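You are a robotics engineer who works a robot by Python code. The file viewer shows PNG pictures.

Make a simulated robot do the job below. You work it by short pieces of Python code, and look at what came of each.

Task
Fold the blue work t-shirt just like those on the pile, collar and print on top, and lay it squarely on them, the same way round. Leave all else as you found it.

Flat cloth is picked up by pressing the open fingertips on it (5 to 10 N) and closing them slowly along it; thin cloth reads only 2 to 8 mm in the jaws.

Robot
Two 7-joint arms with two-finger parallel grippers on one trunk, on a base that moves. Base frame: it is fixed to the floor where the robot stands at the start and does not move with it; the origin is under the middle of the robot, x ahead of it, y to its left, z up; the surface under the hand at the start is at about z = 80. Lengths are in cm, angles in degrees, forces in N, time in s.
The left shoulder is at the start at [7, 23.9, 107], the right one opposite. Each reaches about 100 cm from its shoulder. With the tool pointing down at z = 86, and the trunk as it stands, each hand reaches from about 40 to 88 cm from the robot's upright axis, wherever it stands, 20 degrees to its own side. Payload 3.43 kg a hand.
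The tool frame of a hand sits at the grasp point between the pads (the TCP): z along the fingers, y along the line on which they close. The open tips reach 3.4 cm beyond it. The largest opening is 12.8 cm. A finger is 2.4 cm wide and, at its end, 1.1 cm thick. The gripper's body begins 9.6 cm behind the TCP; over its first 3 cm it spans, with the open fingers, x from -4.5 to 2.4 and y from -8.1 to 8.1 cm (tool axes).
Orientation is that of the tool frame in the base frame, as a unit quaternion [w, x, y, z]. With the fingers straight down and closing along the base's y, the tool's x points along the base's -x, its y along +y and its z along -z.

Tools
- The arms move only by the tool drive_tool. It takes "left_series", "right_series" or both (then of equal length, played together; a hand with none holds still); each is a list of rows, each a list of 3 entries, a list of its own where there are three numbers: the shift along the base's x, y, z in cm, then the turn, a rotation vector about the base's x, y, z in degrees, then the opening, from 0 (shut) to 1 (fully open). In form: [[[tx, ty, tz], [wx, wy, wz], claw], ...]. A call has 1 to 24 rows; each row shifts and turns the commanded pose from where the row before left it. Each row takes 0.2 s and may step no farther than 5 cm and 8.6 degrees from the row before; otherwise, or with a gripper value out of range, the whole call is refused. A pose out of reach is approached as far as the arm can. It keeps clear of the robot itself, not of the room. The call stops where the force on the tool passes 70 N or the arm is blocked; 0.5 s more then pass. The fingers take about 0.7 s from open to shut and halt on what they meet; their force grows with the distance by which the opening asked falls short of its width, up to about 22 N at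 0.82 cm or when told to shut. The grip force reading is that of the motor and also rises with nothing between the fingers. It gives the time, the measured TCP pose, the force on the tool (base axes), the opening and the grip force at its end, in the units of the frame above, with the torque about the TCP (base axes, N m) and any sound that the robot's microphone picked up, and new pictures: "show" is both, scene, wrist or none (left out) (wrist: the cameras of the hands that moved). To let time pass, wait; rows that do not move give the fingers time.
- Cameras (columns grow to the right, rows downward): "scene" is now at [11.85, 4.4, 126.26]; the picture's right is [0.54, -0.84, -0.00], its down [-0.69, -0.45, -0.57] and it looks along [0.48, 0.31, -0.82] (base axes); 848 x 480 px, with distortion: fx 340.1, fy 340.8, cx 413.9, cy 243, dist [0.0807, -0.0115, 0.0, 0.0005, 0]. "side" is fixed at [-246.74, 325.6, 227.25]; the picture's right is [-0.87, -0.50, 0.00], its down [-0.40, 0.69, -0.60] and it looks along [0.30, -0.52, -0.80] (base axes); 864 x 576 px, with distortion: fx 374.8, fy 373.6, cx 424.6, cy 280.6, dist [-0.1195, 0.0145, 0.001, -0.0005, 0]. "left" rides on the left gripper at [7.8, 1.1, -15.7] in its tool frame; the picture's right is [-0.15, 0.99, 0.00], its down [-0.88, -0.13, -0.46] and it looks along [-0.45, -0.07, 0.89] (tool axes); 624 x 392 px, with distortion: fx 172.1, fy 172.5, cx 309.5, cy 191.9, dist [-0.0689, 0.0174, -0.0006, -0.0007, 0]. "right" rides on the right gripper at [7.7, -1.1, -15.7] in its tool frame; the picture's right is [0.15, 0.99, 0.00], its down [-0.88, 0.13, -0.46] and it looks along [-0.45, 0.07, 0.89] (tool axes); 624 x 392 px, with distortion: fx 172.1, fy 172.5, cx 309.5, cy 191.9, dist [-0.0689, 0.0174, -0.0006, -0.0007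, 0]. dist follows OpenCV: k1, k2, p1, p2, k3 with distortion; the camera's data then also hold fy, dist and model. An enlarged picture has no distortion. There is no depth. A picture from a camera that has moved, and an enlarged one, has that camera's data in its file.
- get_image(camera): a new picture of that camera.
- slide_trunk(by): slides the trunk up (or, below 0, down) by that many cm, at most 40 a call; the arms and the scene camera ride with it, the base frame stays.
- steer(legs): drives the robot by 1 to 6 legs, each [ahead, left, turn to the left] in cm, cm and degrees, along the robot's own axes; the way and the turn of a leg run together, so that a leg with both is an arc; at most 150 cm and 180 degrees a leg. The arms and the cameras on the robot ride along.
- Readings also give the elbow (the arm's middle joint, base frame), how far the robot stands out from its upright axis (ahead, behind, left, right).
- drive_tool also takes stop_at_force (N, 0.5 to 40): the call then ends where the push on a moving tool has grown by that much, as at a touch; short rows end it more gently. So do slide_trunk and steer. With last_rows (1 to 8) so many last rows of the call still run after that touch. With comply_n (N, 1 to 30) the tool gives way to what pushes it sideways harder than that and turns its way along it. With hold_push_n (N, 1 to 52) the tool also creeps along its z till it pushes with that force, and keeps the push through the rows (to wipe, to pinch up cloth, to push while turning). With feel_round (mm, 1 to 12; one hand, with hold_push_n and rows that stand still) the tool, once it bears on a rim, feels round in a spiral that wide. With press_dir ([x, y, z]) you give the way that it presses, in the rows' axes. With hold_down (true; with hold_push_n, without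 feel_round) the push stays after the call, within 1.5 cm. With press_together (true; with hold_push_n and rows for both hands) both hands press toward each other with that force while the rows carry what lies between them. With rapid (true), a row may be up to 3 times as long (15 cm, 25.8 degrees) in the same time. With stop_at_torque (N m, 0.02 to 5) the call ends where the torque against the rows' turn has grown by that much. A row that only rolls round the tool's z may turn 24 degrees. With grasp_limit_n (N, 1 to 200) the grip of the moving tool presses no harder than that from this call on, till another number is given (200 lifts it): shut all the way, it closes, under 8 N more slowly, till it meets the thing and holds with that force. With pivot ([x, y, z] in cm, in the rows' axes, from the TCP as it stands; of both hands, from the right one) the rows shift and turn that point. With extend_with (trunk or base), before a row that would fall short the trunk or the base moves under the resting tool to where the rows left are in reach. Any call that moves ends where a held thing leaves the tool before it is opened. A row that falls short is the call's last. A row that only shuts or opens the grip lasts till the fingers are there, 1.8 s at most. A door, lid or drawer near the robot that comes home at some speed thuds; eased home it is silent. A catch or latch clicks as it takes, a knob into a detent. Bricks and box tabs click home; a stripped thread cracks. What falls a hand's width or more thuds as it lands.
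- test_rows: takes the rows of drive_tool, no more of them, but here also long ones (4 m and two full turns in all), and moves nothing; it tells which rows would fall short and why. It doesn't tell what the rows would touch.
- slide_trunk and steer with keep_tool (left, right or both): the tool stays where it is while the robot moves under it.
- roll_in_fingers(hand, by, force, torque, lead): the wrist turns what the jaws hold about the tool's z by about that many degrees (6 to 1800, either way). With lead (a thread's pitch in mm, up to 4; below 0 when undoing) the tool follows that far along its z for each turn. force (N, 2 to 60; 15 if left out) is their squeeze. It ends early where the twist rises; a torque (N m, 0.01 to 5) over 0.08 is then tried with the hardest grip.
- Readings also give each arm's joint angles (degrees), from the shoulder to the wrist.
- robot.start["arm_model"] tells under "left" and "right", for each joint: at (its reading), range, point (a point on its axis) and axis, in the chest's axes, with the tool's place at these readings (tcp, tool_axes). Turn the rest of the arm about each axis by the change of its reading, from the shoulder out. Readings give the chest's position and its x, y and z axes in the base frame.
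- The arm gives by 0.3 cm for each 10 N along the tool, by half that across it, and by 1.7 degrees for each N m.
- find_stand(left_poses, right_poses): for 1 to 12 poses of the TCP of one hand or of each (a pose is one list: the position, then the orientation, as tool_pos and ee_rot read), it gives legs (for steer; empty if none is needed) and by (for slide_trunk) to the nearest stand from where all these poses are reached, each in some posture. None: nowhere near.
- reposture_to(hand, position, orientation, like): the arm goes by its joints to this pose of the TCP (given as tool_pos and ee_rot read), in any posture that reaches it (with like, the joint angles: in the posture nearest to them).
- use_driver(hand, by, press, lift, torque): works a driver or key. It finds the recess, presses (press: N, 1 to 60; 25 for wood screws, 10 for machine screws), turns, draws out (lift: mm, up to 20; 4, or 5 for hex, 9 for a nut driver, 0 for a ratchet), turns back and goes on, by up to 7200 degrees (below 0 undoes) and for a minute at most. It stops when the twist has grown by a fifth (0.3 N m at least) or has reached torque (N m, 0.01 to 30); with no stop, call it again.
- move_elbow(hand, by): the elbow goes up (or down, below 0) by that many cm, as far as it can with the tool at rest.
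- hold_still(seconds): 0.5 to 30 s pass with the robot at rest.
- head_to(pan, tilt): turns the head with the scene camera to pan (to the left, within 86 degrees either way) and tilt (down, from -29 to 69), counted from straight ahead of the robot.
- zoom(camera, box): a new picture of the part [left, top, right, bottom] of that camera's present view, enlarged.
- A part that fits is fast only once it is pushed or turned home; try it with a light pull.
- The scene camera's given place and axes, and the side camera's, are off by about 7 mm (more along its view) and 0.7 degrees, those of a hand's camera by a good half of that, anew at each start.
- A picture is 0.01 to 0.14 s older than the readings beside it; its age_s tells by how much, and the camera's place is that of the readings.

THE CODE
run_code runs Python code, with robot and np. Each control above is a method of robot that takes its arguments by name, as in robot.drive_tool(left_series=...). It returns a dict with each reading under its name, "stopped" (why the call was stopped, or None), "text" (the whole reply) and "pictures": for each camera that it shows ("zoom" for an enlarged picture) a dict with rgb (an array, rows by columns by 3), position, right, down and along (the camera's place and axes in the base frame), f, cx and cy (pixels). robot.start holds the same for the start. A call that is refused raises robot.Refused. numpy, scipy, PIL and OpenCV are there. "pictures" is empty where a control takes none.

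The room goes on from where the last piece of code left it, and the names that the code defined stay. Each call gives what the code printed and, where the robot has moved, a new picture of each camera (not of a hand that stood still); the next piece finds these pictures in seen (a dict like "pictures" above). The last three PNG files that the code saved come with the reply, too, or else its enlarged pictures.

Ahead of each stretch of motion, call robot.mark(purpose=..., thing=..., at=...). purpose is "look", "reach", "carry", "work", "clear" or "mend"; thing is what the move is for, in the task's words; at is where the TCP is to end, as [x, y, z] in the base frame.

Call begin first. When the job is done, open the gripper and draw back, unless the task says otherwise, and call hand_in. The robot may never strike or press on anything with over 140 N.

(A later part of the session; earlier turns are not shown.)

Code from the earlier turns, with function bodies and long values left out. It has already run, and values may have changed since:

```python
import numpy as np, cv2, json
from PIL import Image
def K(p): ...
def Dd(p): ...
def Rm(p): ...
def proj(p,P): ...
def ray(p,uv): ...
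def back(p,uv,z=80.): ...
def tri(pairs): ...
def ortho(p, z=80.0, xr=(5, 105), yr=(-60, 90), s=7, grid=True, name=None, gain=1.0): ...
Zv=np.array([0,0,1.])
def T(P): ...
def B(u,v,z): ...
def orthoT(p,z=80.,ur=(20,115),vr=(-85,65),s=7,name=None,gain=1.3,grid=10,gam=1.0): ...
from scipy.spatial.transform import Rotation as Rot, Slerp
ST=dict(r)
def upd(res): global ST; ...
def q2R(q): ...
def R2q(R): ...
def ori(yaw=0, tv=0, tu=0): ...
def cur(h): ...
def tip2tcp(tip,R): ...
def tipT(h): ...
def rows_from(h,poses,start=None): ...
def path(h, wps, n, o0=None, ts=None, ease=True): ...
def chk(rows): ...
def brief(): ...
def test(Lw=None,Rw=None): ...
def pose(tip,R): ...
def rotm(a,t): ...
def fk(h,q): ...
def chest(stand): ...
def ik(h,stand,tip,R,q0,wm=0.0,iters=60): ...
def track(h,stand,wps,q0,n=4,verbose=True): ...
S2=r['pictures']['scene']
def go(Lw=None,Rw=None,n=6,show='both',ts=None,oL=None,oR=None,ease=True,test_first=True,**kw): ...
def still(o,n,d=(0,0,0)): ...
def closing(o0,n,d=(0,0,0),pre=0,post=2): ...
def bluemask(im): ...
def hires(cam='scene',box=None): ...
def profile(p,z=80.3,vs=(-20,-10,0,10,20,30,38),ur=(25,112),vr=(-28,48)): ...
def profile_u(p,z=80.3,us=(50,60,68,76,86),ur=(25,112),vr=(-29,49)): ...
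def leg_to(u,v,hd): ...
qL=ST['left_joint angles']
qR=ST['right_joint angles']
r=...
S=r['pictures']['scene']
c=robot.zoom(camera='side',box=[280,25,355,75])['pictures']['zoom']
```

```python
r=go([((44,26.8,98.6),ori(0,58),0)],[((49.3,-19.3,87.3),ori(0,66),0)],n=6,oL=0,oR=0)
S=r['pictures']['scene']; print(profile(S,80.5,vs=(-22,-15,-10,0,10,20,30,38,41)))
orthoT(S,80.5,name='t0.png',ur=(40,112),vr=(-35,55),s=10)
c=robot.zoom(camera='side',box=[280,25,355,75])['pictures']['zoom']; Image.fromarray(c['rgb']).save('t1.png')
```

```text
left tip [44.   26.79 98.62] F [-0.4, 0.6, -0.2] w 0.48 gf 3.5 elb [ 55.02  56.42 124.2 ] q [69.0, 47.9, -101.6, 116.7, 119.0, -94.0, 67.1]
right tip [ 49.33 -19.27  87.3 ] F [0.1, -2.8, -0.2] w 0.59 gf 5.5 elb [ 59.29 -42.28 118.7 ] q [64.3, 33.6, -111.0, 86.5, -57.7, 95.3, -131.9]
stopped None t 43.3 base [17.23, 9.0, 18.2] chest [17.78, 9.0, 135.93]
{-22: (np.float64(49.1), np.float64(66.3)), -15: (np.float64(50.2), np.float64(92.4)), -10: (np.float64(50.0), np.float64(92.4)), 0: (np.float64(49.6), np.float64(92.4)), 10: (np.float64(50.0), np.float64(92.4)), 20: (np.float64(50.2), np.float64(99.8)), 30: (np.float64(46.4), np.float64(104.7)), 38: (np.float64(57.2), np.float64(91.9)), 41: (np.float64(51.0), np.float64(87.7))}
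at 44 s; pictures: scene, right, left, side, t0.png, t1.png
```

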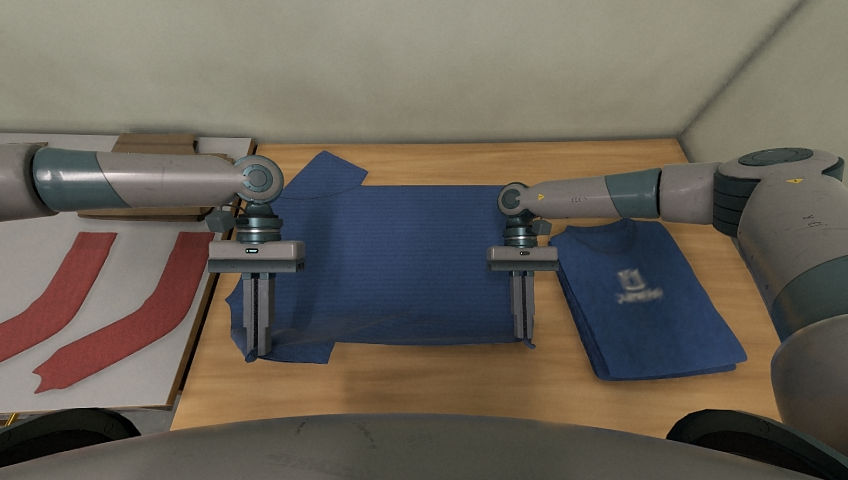

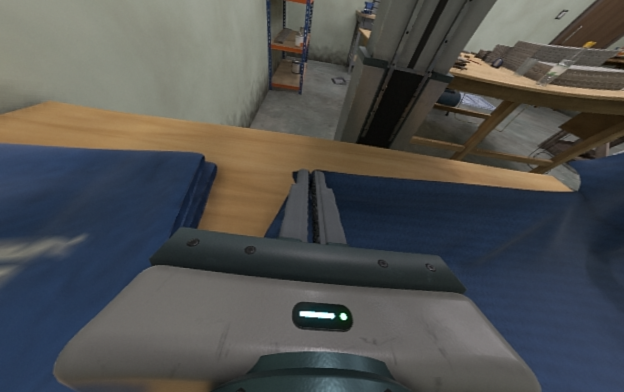

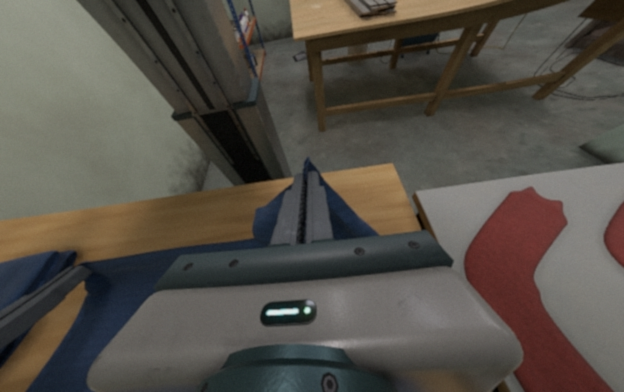

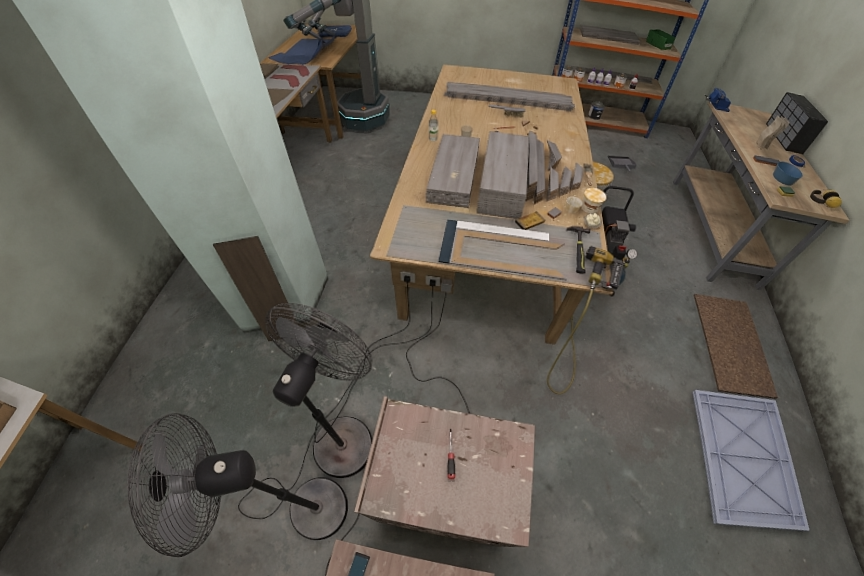

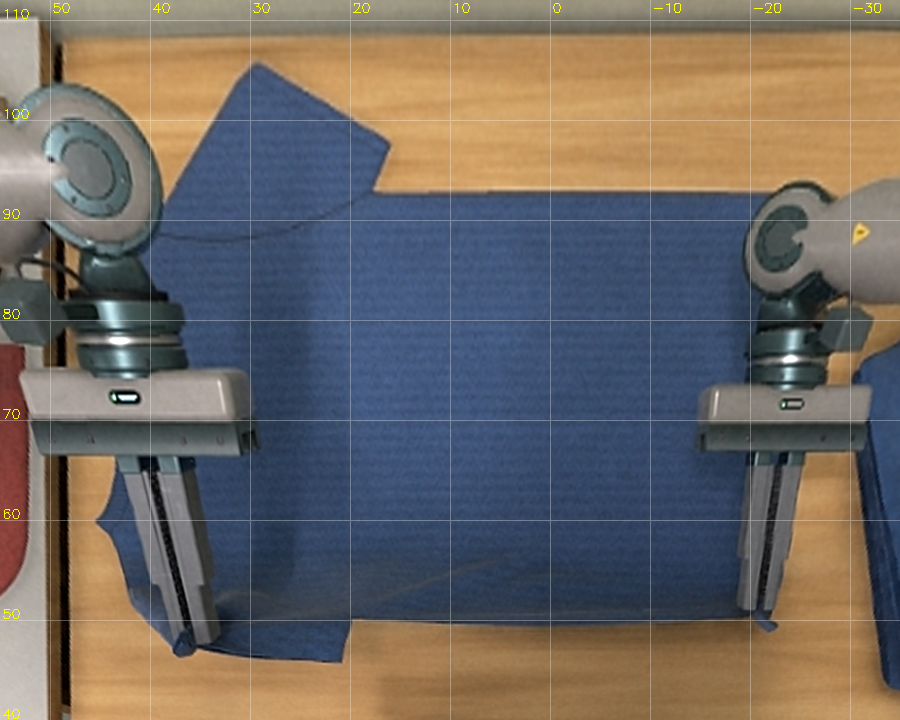

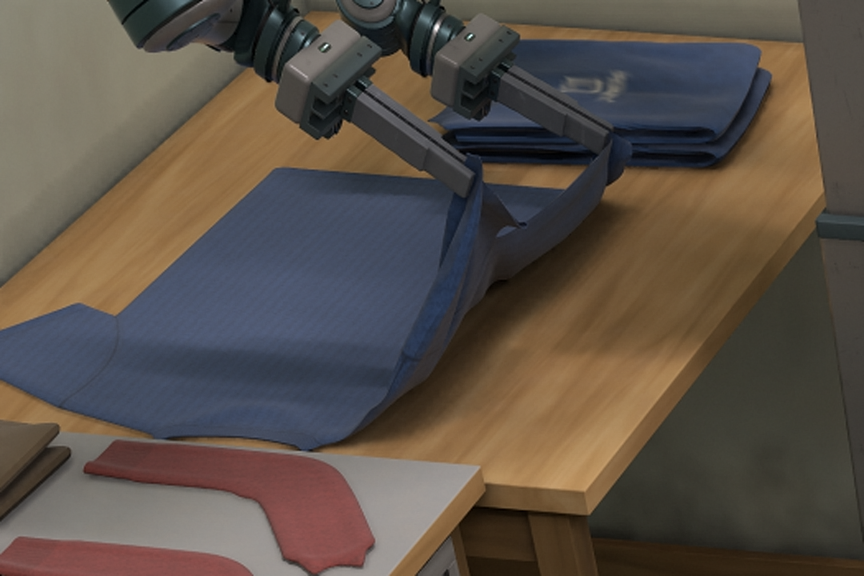

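```python
robot.mark(purpose='work',thing='near side and sleeve of the blue t-shirt, folded in',at=list(tip2tcp(B(71,26.8,83),ori(0,50))))
r=go([((53.3,26.8,97.2),ori(0,62),0),((61,26.8,90.4),ori(0,58),0),((68,26.8,83.7),ori(0,52),0)],
     [((52.8,-19.3,87.1),ori(0,70),0),((55.5,-19.3,85.2),ori(0,68),0),((58,-19.3,83.3),ori(0,65),0)],n=16,ts=[.32,.66,1],oL=0,oR=0)
S=r['pictures']['scene']; print(profile(S,80.5,vs=(-22,-15,-10,0,10,20,30,38,41)))
orthoT(S,80.5,name='t0.png',ur=(40,112),vr=(-35,55),s=10)
c=robot.zoom(camera='side',box=[280,25,355,75])['pictures']['zoom']; Image.fromarray(c['rgb']).save('t1.png')
```

```text
left tip [67.99 26.79 83.69] F [-1.1, -0.2, 0.3] w 0.48 gf 4.2 elb [ 63.03  39.95 118.2 ] q [65.1, 22.0, -102.1, 51.4, 110.4, -104.2, 29.1]
right tip [ 57.99 -19.28  83.33] F [-1.1, -3.0, 0.6] w 0.59 gf 5.4 elb [ 61.31 -35.89 116.4 ] q [62.4, 24.2, -109.2, 61.7, -59.2, 103.2, -144.5]
stopped None t 47.9 base [17.23, 9.0, 18.2] chest [17.87, 9.01, 136.0]
{-22: (np.float64(55.4), np.float64(74.5)), -15: (np.float64(53.7), np.float64(92.4)), -10: (np.float64(53.4), np.float64(92.4)), 0: (np.float64(53.3), np.float64(92.4)), 10: (np.float64(53.8), np.float64(92.4)), 20: (np.float64(54.2), np.float64(99.9)), 30: (np.float64(54.0), np.float64(104.9)), 38: (np.float64(53.9), np.float64(86.5)), 41: (np.float64(54.3), np.float64(85.8))}
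at 48 s; pictures: scene, right, left, side, t0.png, t1.png
```

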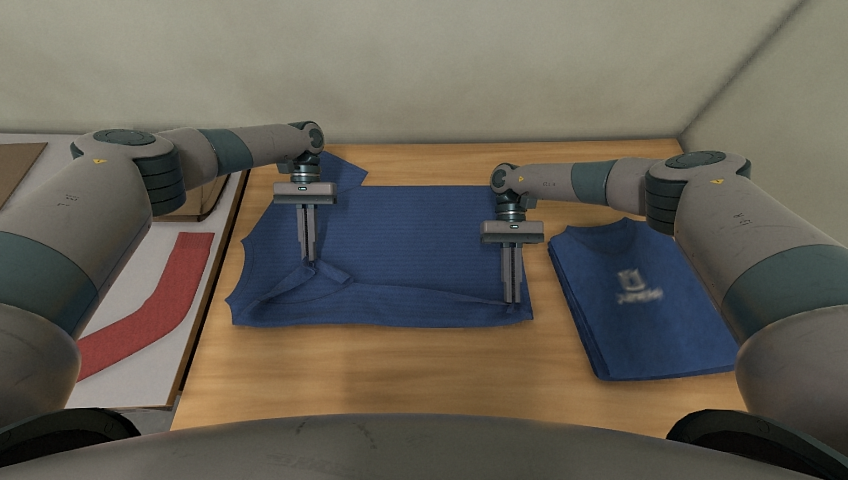

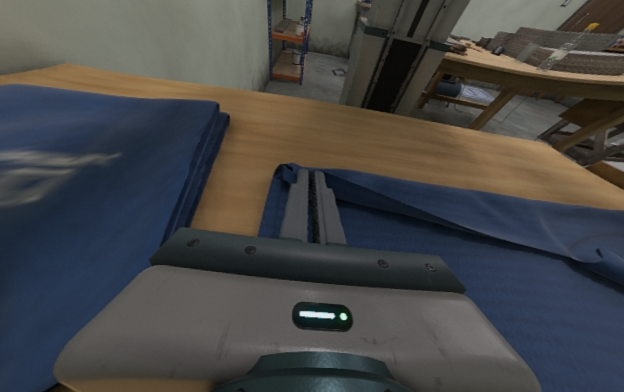

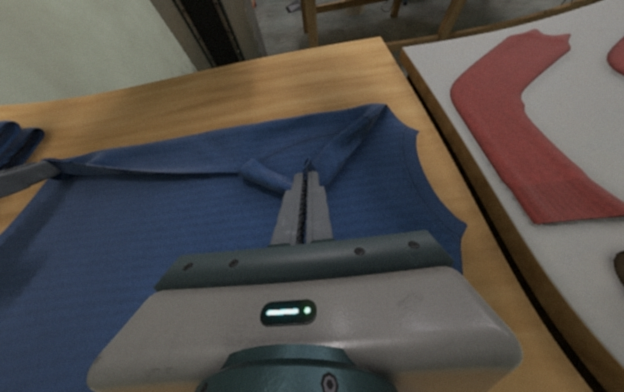

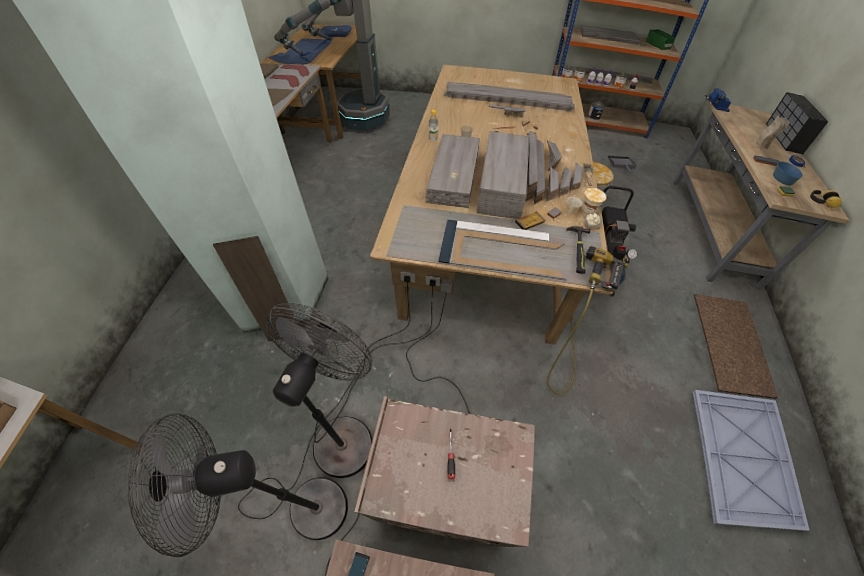

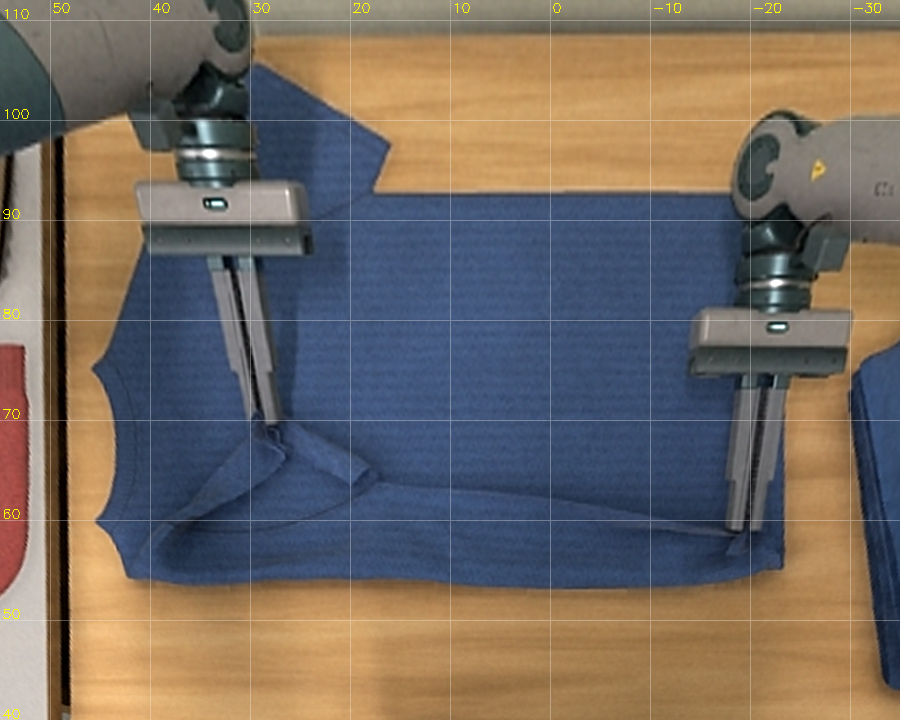

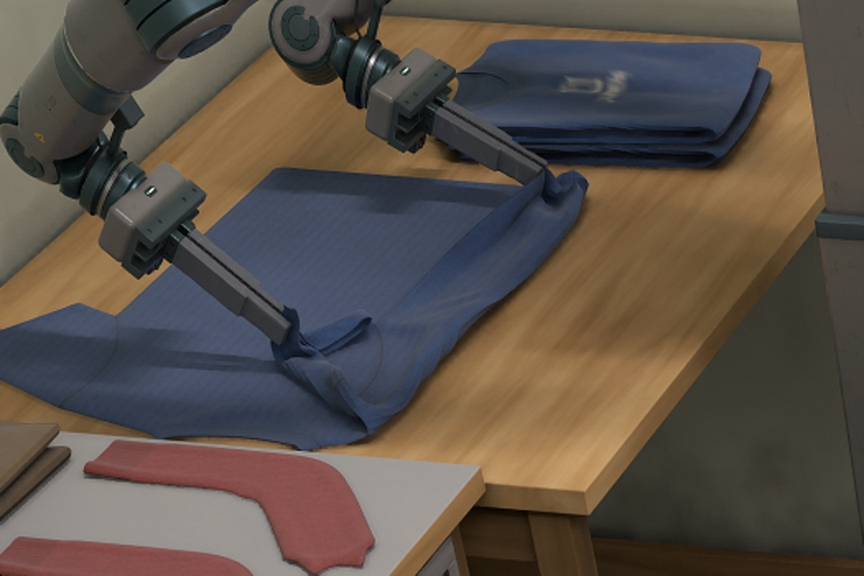

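```python
def look(side=True,vs=(-22,-15,-10,0,10,20,30,38,41),ur=(40,112),vr=(-35,55)):
    S=robot.get_image(camera='scene')['pictures']['scene']
    print({k:(float(a),float(b)) for k,(a,b) in profile(S,80.5,vs=vs).items()})
    c=B((ur[0]+ur[1])/2,0,80.5)
    uv=proj(S,[B(u,v,80.5) for u in ur for v in vr]); bx=[max(0,uv[:,0].min()),max(0,uv[:,1].min()),min(848,uv[:,0].max()),min(480,uv[:,1].max())]
    Zz=robot.zoom(camera='scene',box=[int(x) for x in bx])['pictures']['zoom']
    orthoT(Zz,80.5,name='t0.png',ur=ur,vr=vr,s=11,gain=1.5)
    if side:
        c=robot.zoom(camera='side',box=[280,25,355,75])['pictures']['zoom']; Image.fromarray(c['rgb']).save('t1.png')
    return S,Zz
r=go([((72,26.8,82.9),ori(0,50),0)],[((61.3,-19.5,82.8),ori(0,65),0)],n=5,oL=0,oR=0)
S,Zz=look(ur=(45,100))
```

```text
left tip [72.04 26.78 82.86] F [-0.9, 0.2, 0.4] w 0.48 gf 4.0 elb [ 64.14  35.05 117.6 ] q [64.9, 15.4, -101.7, 35.4, 108.1, -106.3, 20.7]
right tip [ 61.36 -19.57  82.74] F [-1.0, -2.3, 1.0] w 0.59 gf 5.5 elb [ 62.16 -32.38 115.6 ] q [62.0, 19.4, -109.0, 49.7, -60.2, 107.8, -151.0]
stopped None t 50.6 base [17.23, 9.0, 18.2] chest [17.89, 9.01, 135.99]
{-22: (56.5, 77.9), -15: (56.4, 92.4), -10: (56.3, 92.4), 0: (56.1, 92.4), 10: (56.0, 92.4), 20: (56.2, 99.8), 30: (55.8, 105.1), 38: (55.7, 90.6), 41: (55.8, 85.9)}
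at 51 s; pictures: scene, right, left, side, t0.png, t1.png
```

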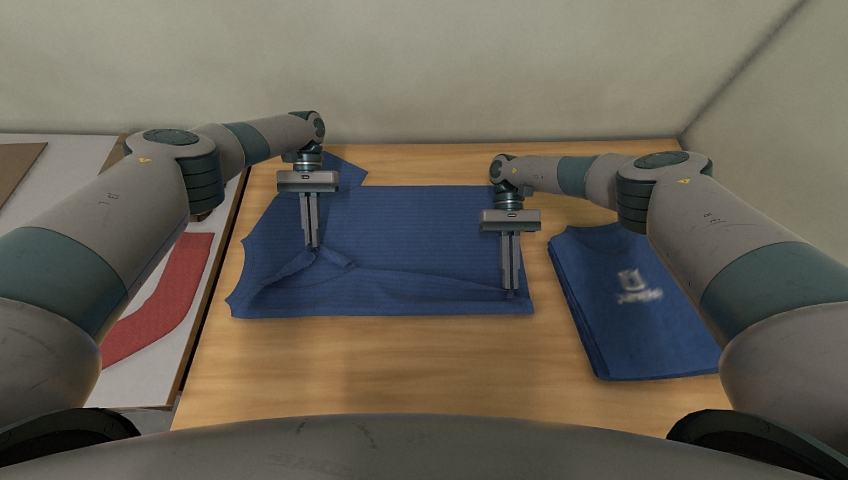

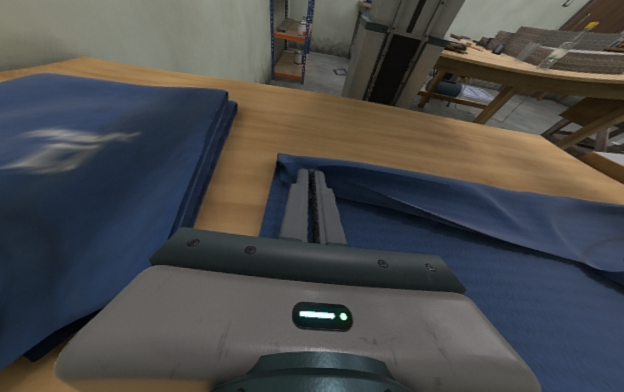

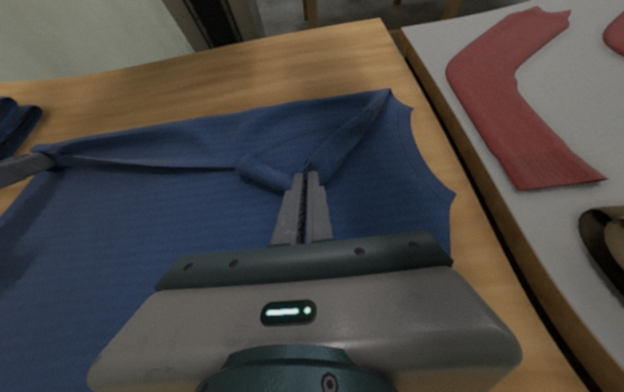

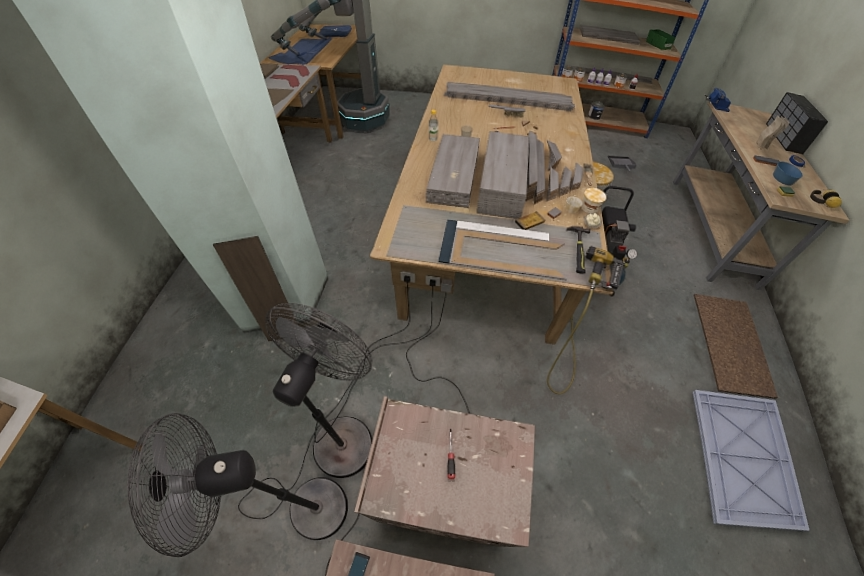

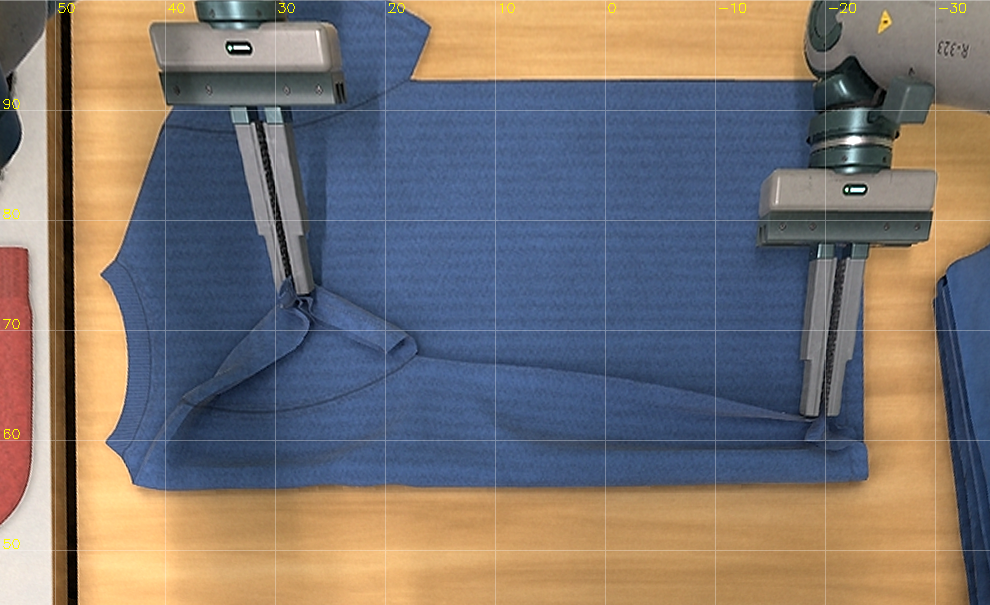

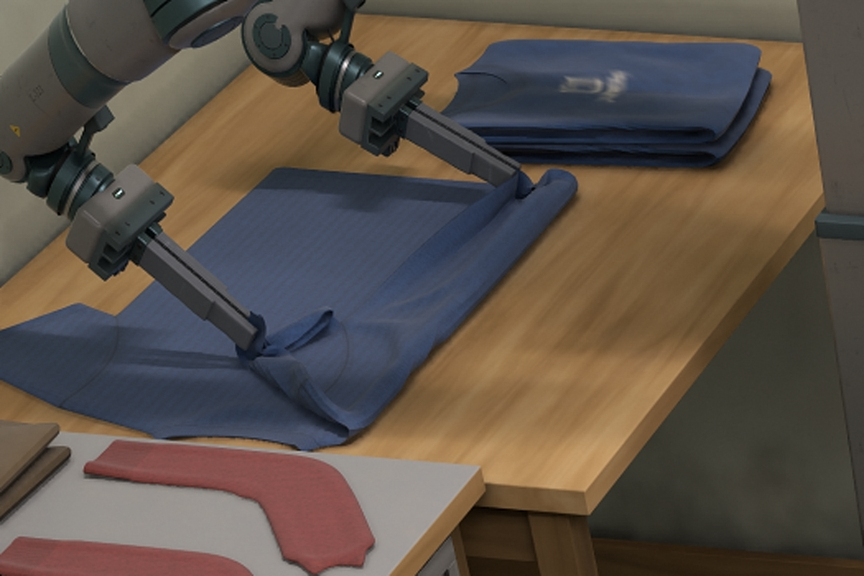

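```python
r=go([((70.2,26.8,82.9),ori(0,50),0)],[((59.6,-19.6,82.8),ori(0,65),0)],n=3,oL=0,oR=0,show='none')
robot.mark(purpose='clear',thing='near flap of the blue t-shirt',at=list(tip2tcp(B(78,27,90),ori(0,25))))
r=go([((70.4,26.8,83),ori(0,50),4.6)],[((59.8,-20.6,82.9),ori(0,65),4.6)],n=5,oL=0.5,oR=0.6,show='none',ease=False)
r=go([((74,26.8,86),ori(0,44),4.6),((79,27,90),ori(0,25),4.6)],[((64,-20.6,85.5),ori(0,56),4.6),((72,-20.6,90),ori(0,30),4.6)],n=8,ts=[.45,1])
S,Zz=look(ur=(45,100))
```

```text
left tip [70.16 26.8  82.94] F [-0.8, 0.4, 0.3] w 0.48 gf 3.7 elb [ 63.51  38.21 117.8 ] q [64.8, 19.7, -100.8, 45.1, 108.5, -104.4, 25.8]
right tip [ 59.59 -19.56  82.85] F [-0.1, -1.5, 0.4] w 0.59 gf 6.1 elb [ 61.97 -33.89 116.  ] q [62.6, 21.4, -110.8, 55.2, -58.4, 105.4, -148.5]
stopped None t 51.7 base [17.23, 9.0, 18.2] chest [17.88, 9.0, 135.92]
left tip [70.37 26.75 82.94] F [-0.9, 0.4, 0.3] w 4.59 gf 0.1 elb [ 63.54  37.67 117.7 ] q [64.9, 19.0, -100.9, 44.1, 108.1, -105.0, 24.8]
right tip [ 59.79 -20.57  82.82] F [-0.9, -1.6, 0.6] w 4.59 gf 0.0 elb [ 61.88 -34.49 116.2 ] q [62.7, 22.2, -110.8, 55.1, -58.9, 105.5, -149.4]
stopped None t 53.1 base [17.23, 9.0, 18.2] chest [17.91, 9.0, 135.92]
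left tip [79.03 27.04 90.09] F [-0.4, -0.1, 0.3] w 4.59 gf 0.1 elb [ 63.76  45.29 126.4 ] q [76.3, 29.9, -99.3, 68.7, 100.2, -89.8, 38.1]
right tip [ 71.95 -20.71  90.05] F [-1.6, -0.9, 1.1] w 4.59 gf 0.1 elb [ 62.73 -42.05 128.1 ] q [79.3, 33.3, -107.7, 80.8, -73.4, 85.7, -135.6]
stopped None t 55.3 base [17.23, 9.0, 18.2] chest [17.91, 9.0, 136.02]
{-22: (55.9, 81.4), -15: (56.0, 92.4), -10: (55.5, 92.4), 0: (55.5, 92.4), 10: (55.9, 92.4), 20: (56.1, 99.8), 30: (55.8, 104.2), 38: (55.6, 91.1), 41: (55.7, 104.1)}
at 55 s; pictures: scene, right, left, side, t0.png, t1.png
```

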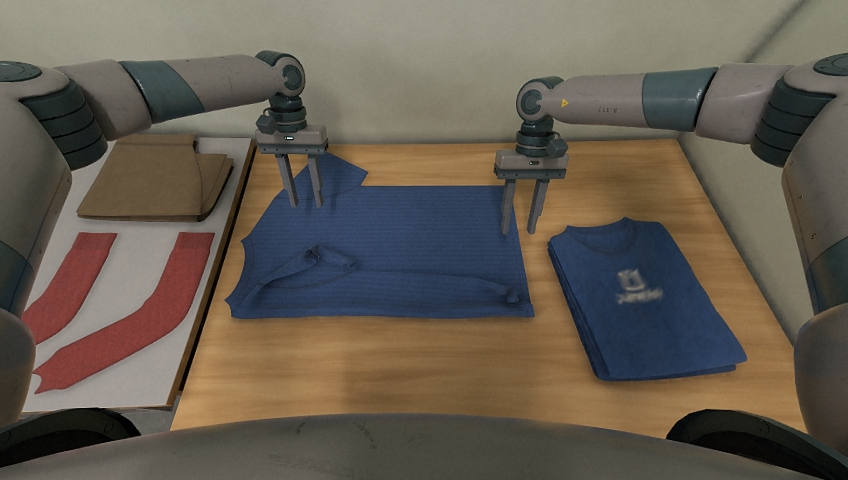

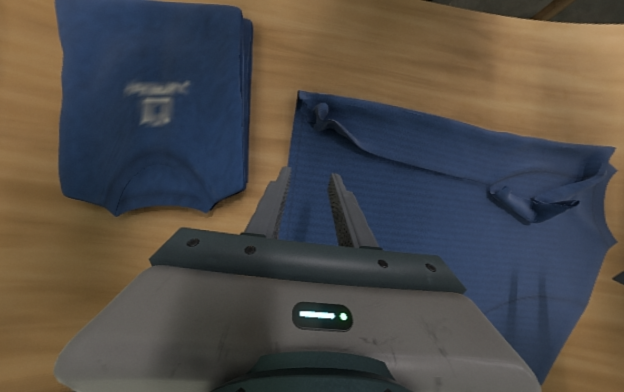

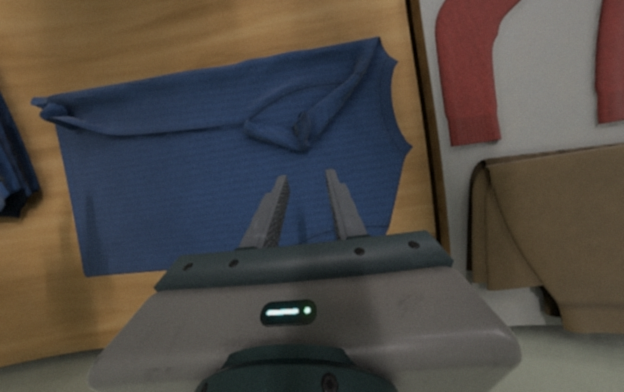

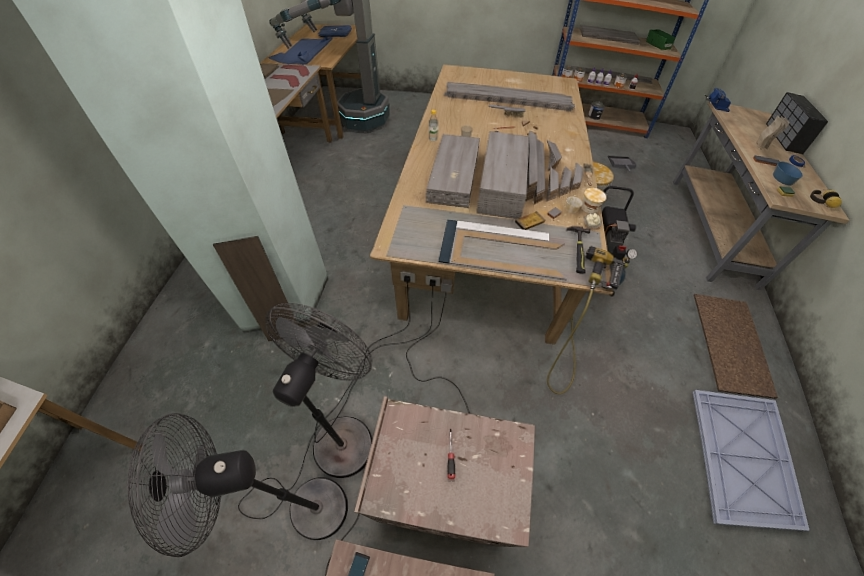

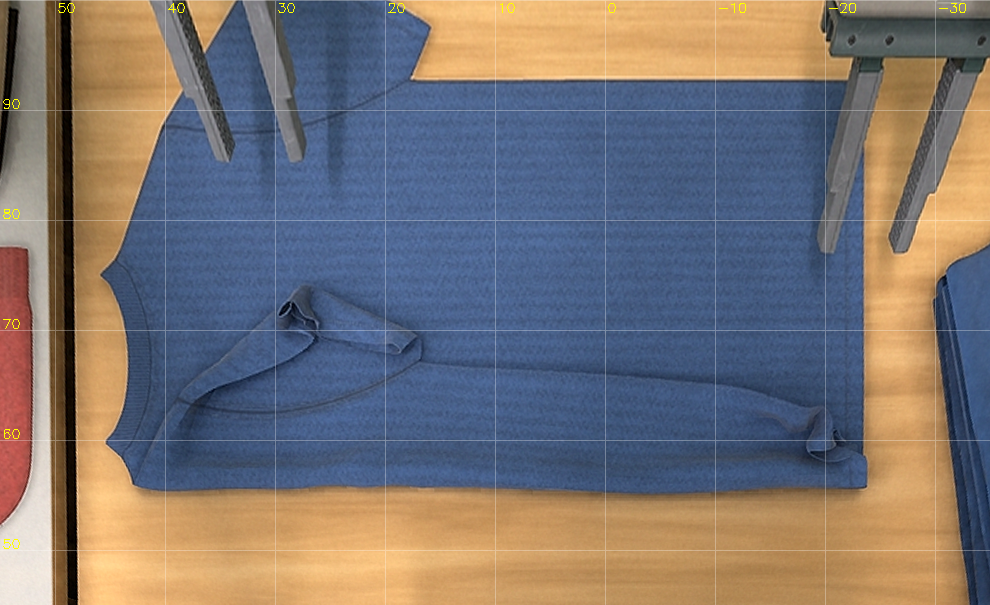

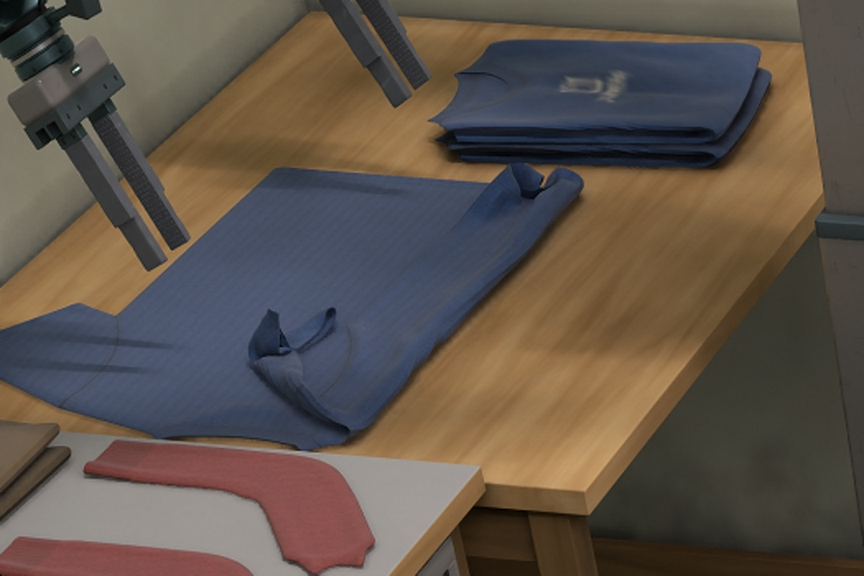

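```python
def zs(cam,box,name,g=0.7):
    zz=robot.zoom(camera=cam,box=[int(x) for x in box])['pictures']['zoom']
    Image.fromarray(np.clip((zz['rgb']/255.)**g*255*1.1,0,255).astype(np.uint8)).save(name); return zz
def zat(cam,tp,half,g=0.7):
    p=robot.get_image(camera=cam)['pictures'][cam]; uv=proj(p,[B(*tp)])[0]; H,W=p['rgb'].shape[:2]
    hh=half*H/W
    bx=[max(0,uv[0]-half),max(0,uv[1]-hh),min(W,uv[0]+half),min(H,uv[1]+hh)]
    zz=robot.zoom(camera=cam,box=[int(round(x)) for x in bx])['pictures']['zoom']
    zz['show']=np.clip((zz['rgb']/255.)**g*255*1.1,0,255).astype(np.uint8); return zz
def sheet(zl,name,w=700):
    ims=[cv2.resize(z['show'],(w,int(w*.62)),interpolation=cv2.INTER_AREA) for z in zl]
    while len(ims)%2: ims.append(np.zeros_like(ims[0]))
    Image.fromarray(np.vstack([np.hstack(ims[i:i+2]) for i in range(0,len(ims),2)])).save(name)
A=[zat('scene',(67,28,82),65),zat('left',(67,28,82),80),zat('right',(67,28,82),70),zat('side',(67,28,82),16)]
sheet(A,'t0.png')
Bz=[zat('scene',(60,-18,82),45),zat('left',(60,-18,82),50),zat('right',(60,-18,82),55),zat('side',(60,-18,82),12)]
sheet(Bz,'t1.png')
```

```text
at 55 s; pictures: t0.png, t1.png
```

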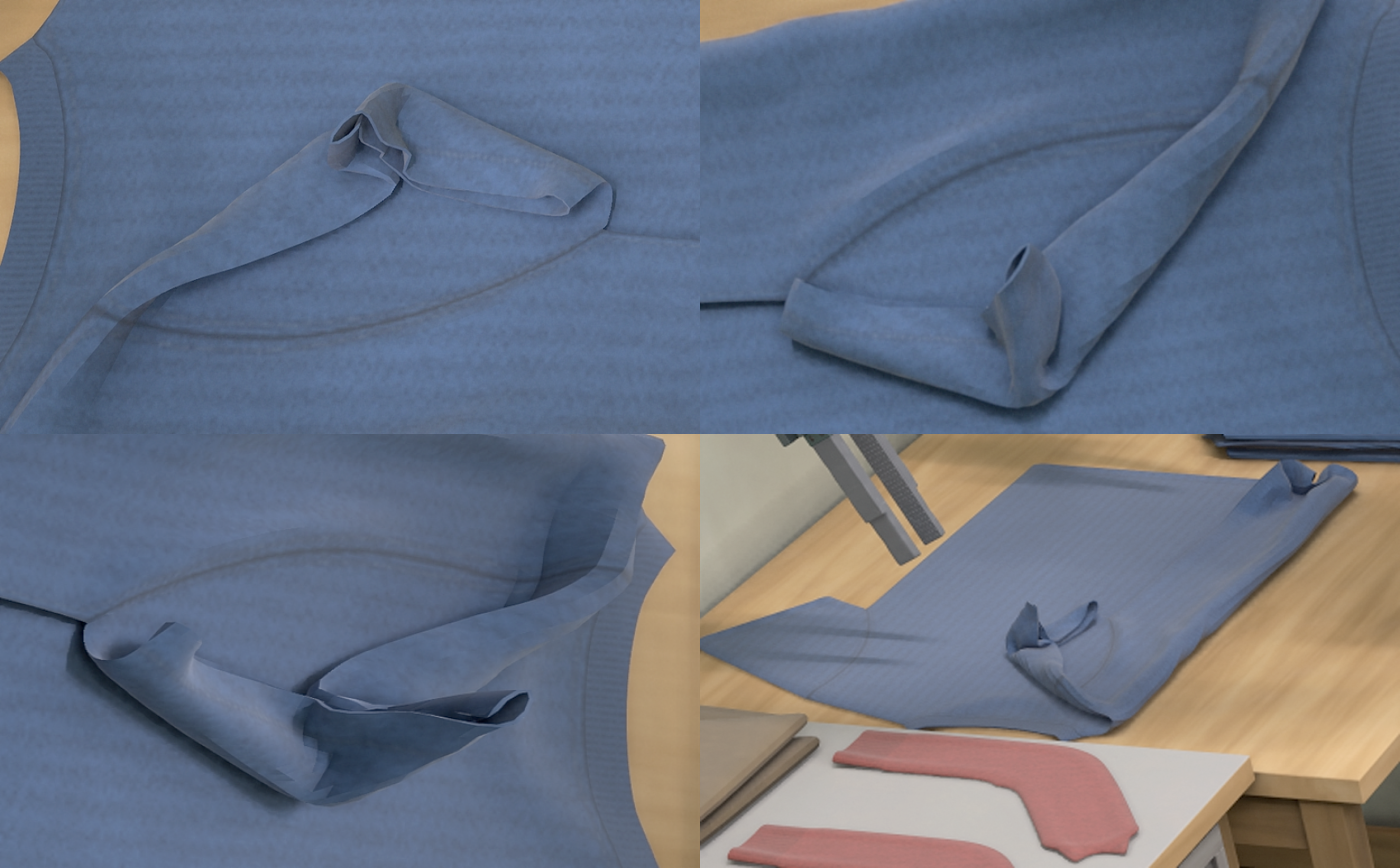

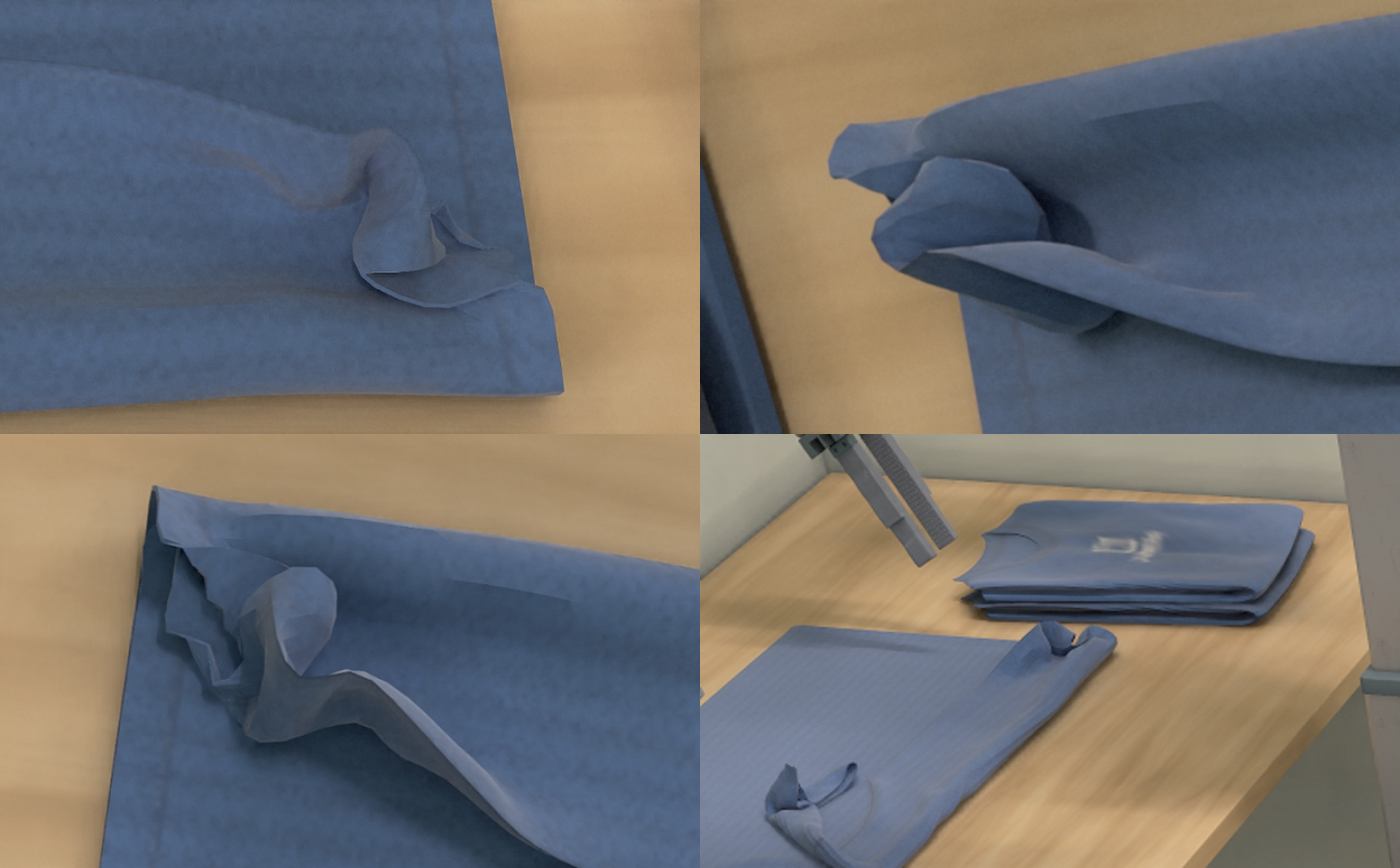

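```python
def dvec(psi): return np.array([-np.sin(np.radians(psi)),np.cos(np.radians(psi)),0])   # tool y in the table frame
def ori_sp(psi,d,alpha):
    # yaw psi, with the side toward d raised by alpha
    dB=B(d[0],d[1],0); ax=np.cross(dB,Zv)
    return Rot.from_rotvec(np.radians(alpha)*ax)*ori(psi)
def spread_poses(N,d,psi,w0,w1,n,fl=0.45,amax=7):
    d=np.array([d[0],d[1],0.]); d/=np.linalg.norm(d); out=[]
    for i in range(n+1):
        w=w0+(w1-w0)*i/n; a=min(amax,np.degrees(np.arcsin(min(1,fl/(w+1.1)))))
        dp=d*np.cos(np.radians(a))+np.array([0,0,np.sin(np.radians(a))])
        tip=np.array(N)+(w/2+.55)*dp; R=ori_sp(psi,d,a)
        out.append((tip2tcp(B(*tip),R),R,w))
    return out
def spread_rows(h,d,psi,w0=0.,w1=12.8,n=14,**kw):
    ps=spread_poses((0,0,0),d,psi,w0,w1,n,**kw)
    return rows_from(h,ps[1:],start=(ps[0][0],ps[0][1]))
psL,psR=-82.5,-109
dL=dvec(psL); dR=dvec(psR); print(dL,dR)
RL=ori_sp(psL,dL,7); RR=ori_sp(psR,dR,7)
robot.mark(purpose='mend',thing='curled sleeve tip and hem corner of the blue t-shirt',at=list(tip2tcp(B(64.5,26.2,80.5),RL)))
r=go([((68,26.5,89.5),ori(-55,3),1.5),((64.5,26.2,84),RL,0)],[((59,-19,89),ori(-73,3),1.5),((55.9,-18.6,85),RR,0)],n=20,ts=[.66,1])
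A=[zat('left',(67,28,82),90),zat('right',(58,-18,82),80),zat('scene',(67,28,82),65),zat('scene',(58,-18,82),45)]
sheet(A,'t0.png')
```

```text
[0.99144486 0.13052619 0.        ] [ 0.94551858 -0.32556815  0.        ]
left tip [64.56 26.22 83.96] F [0.1, 0.8, 0.2] w 0.0 gf 17.5 elb [ 55.4   56.29 124.7 ] q [71.1, 47.4, -112.1, 123.3, 49.8, -69.0, 5.5]
right tip [ 55.85 -18.55  85.  ] F [1.0, 1.1, 0.1] w 0.0 gf 16.4 elb [ 54.17 -50.06 121.3 ] q [64.5, 46.5, -111.0, 135.9, -138.1, 80.5, 27.6]
stopped None t 60.5 base [17.23, 9.0, 18.2] chest [17.71, 8.96, 135.98]
at 60 s; pictures: scene, right, left, side, t0.png
```

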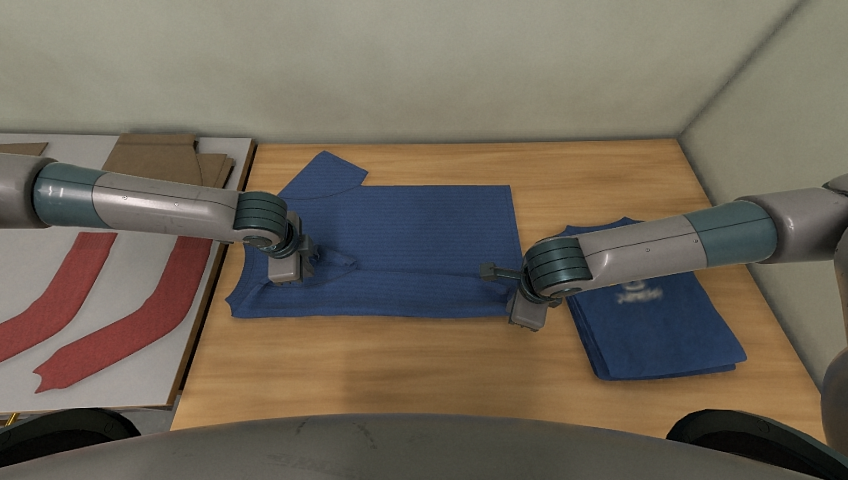

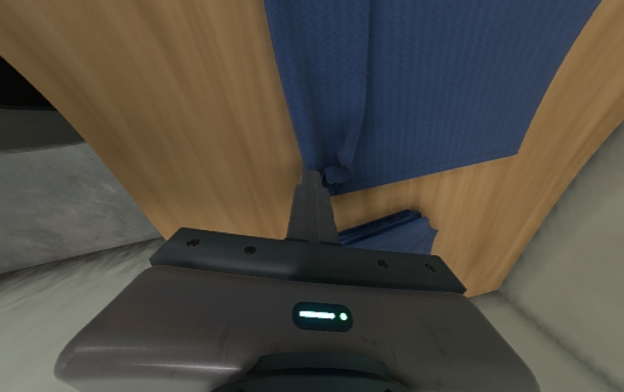

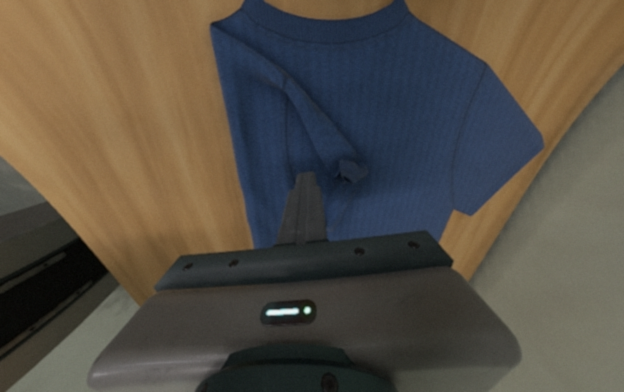

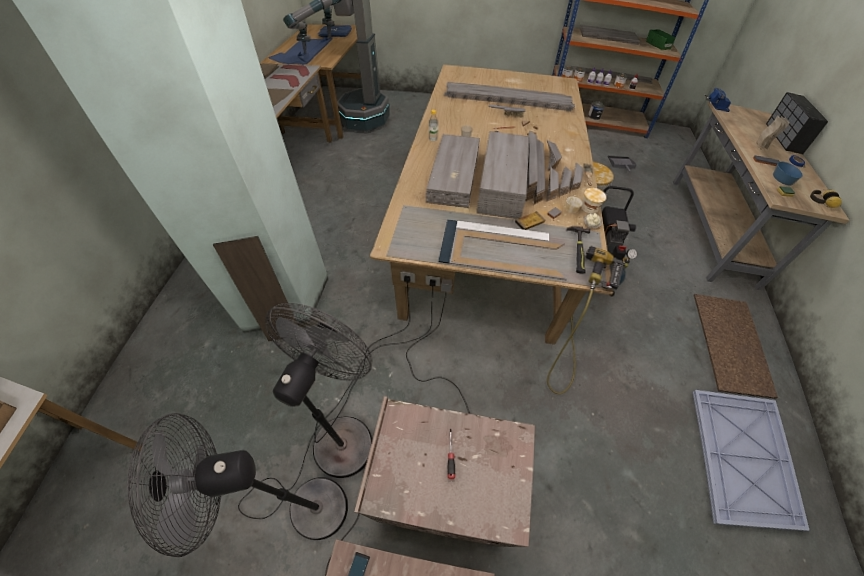

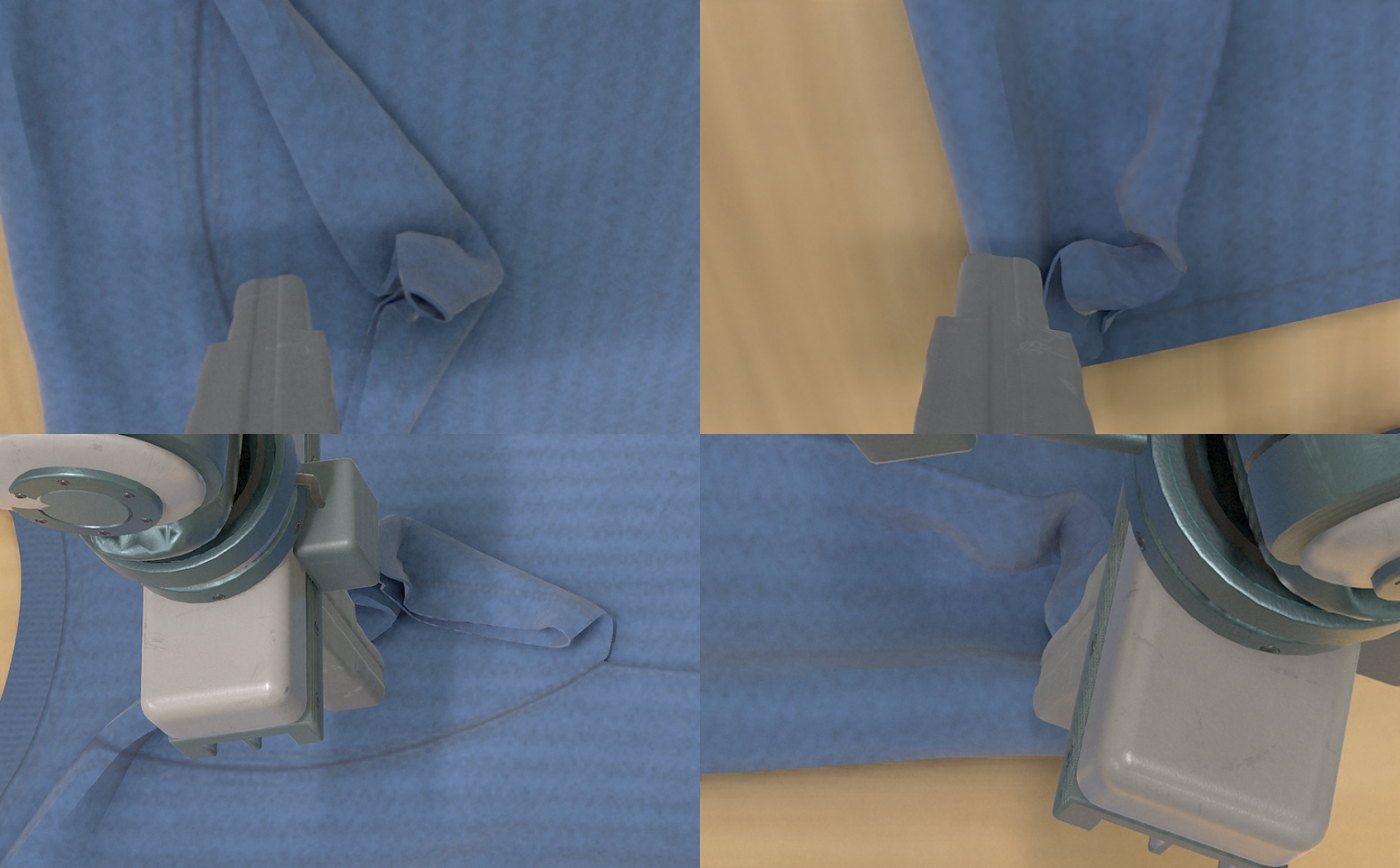

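```python
r=go([((65.4,26.3,80.9),RL,0)],[((56.0,-18.7,80.9),RR,0)],n=5,show='none',oL=0,oR=0)
r=upd(robot.drive_tool(left_series=still(0,5),right_series=still(0,5),hold_push_n=6,show='none')); brief()
Lr=spread_rows('left',dL,psL,0,12.8,16); Rr=spread_rows('right',dR,psR,0,11.5,16)
print(chk(Lr),chk(Rr))
r=upd(robot.drive_tool(left_series=Lr+still(12.8,1),right_series=Rr+still(11.5,1),hold_push_n=6,show='both')); brief()
A=[zat('left',(71,27,81),120),zat('right',(61,-20,81),100),zat('side',(70,28,82),20),zat('side',(60,-18,82),16)]
sheet(A,'t0.png')
```

```text
left tip [65.4  26.29 80.91] F [-0.5, 1.2, 0.4] w 0.0 gf 17.1 elb [ 55.91  55.28 123.4 ] q [69.4, 45.5, -113.6, 118.7, 48.4, -66.2, 4.9]
right tip [ 56.   -18.68  80.91] F [0.0, 0.1, 0.4] w 0.0 gf 16.6 elb [ 53.66 -49.36 119.  ] q [60.7, 45.2, -111.8, 130.7, -141.6, 78.0, 26.9]
stopped None t 62.0 base [17.23, 9.0, 18.2] chest [17.7, 8.95, 135.9]
left tip [65.47 26.29 80.42] F [-1.5, 0.5, 7.4] w 0.0 gf 17.0 elb [ 55.94  55.06 123.2 ] q [69.0, 45.2, -113.7, 117.8, 48.3, -65.6, 4.1]
right tip [ 56.08 -18.71  80.39] F [-0.5, 0.9, 3.5] w 0.0 gf 16.6 elb [ 53.57 -49.33 118.8 ] q [60.2, 45.2, -111.9, 129.8, -142.1, 77.2, 26.5]
stopped None t 63.3 base [17.23, 9.0, 18.2] chest [17.61, 8.92, 135.92]
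(np.float64(0.46), np.float64(0.99)) (np.float64(0.42), np.float64(1.0))
left tip [71.76 27.07 80.52] F [-1.2, -1.1, 3.4] w 12.76 gf 0.5 elb [ 58.03  53.41 124.6 ] q [72.3, 42.4, -111.3, 103.9, 65.3, -61.7, -11.7]
right tip [ 61.56 -20.55  80.44] F [-0.4, 0.4, 1.1] w 11.51 gf 0.1 elb [ 54.2  -50.28 121.6 ] q [64.9, 46.9, -109.3, 120.5, -128.8, 69.6, 13.6]
stopped None t 67.2 base [17.23, 9.0, 18.2] chest [17.71, 8.92, 135.9]
at 67 s; pictures: scene, right, left, side, t0.png
```

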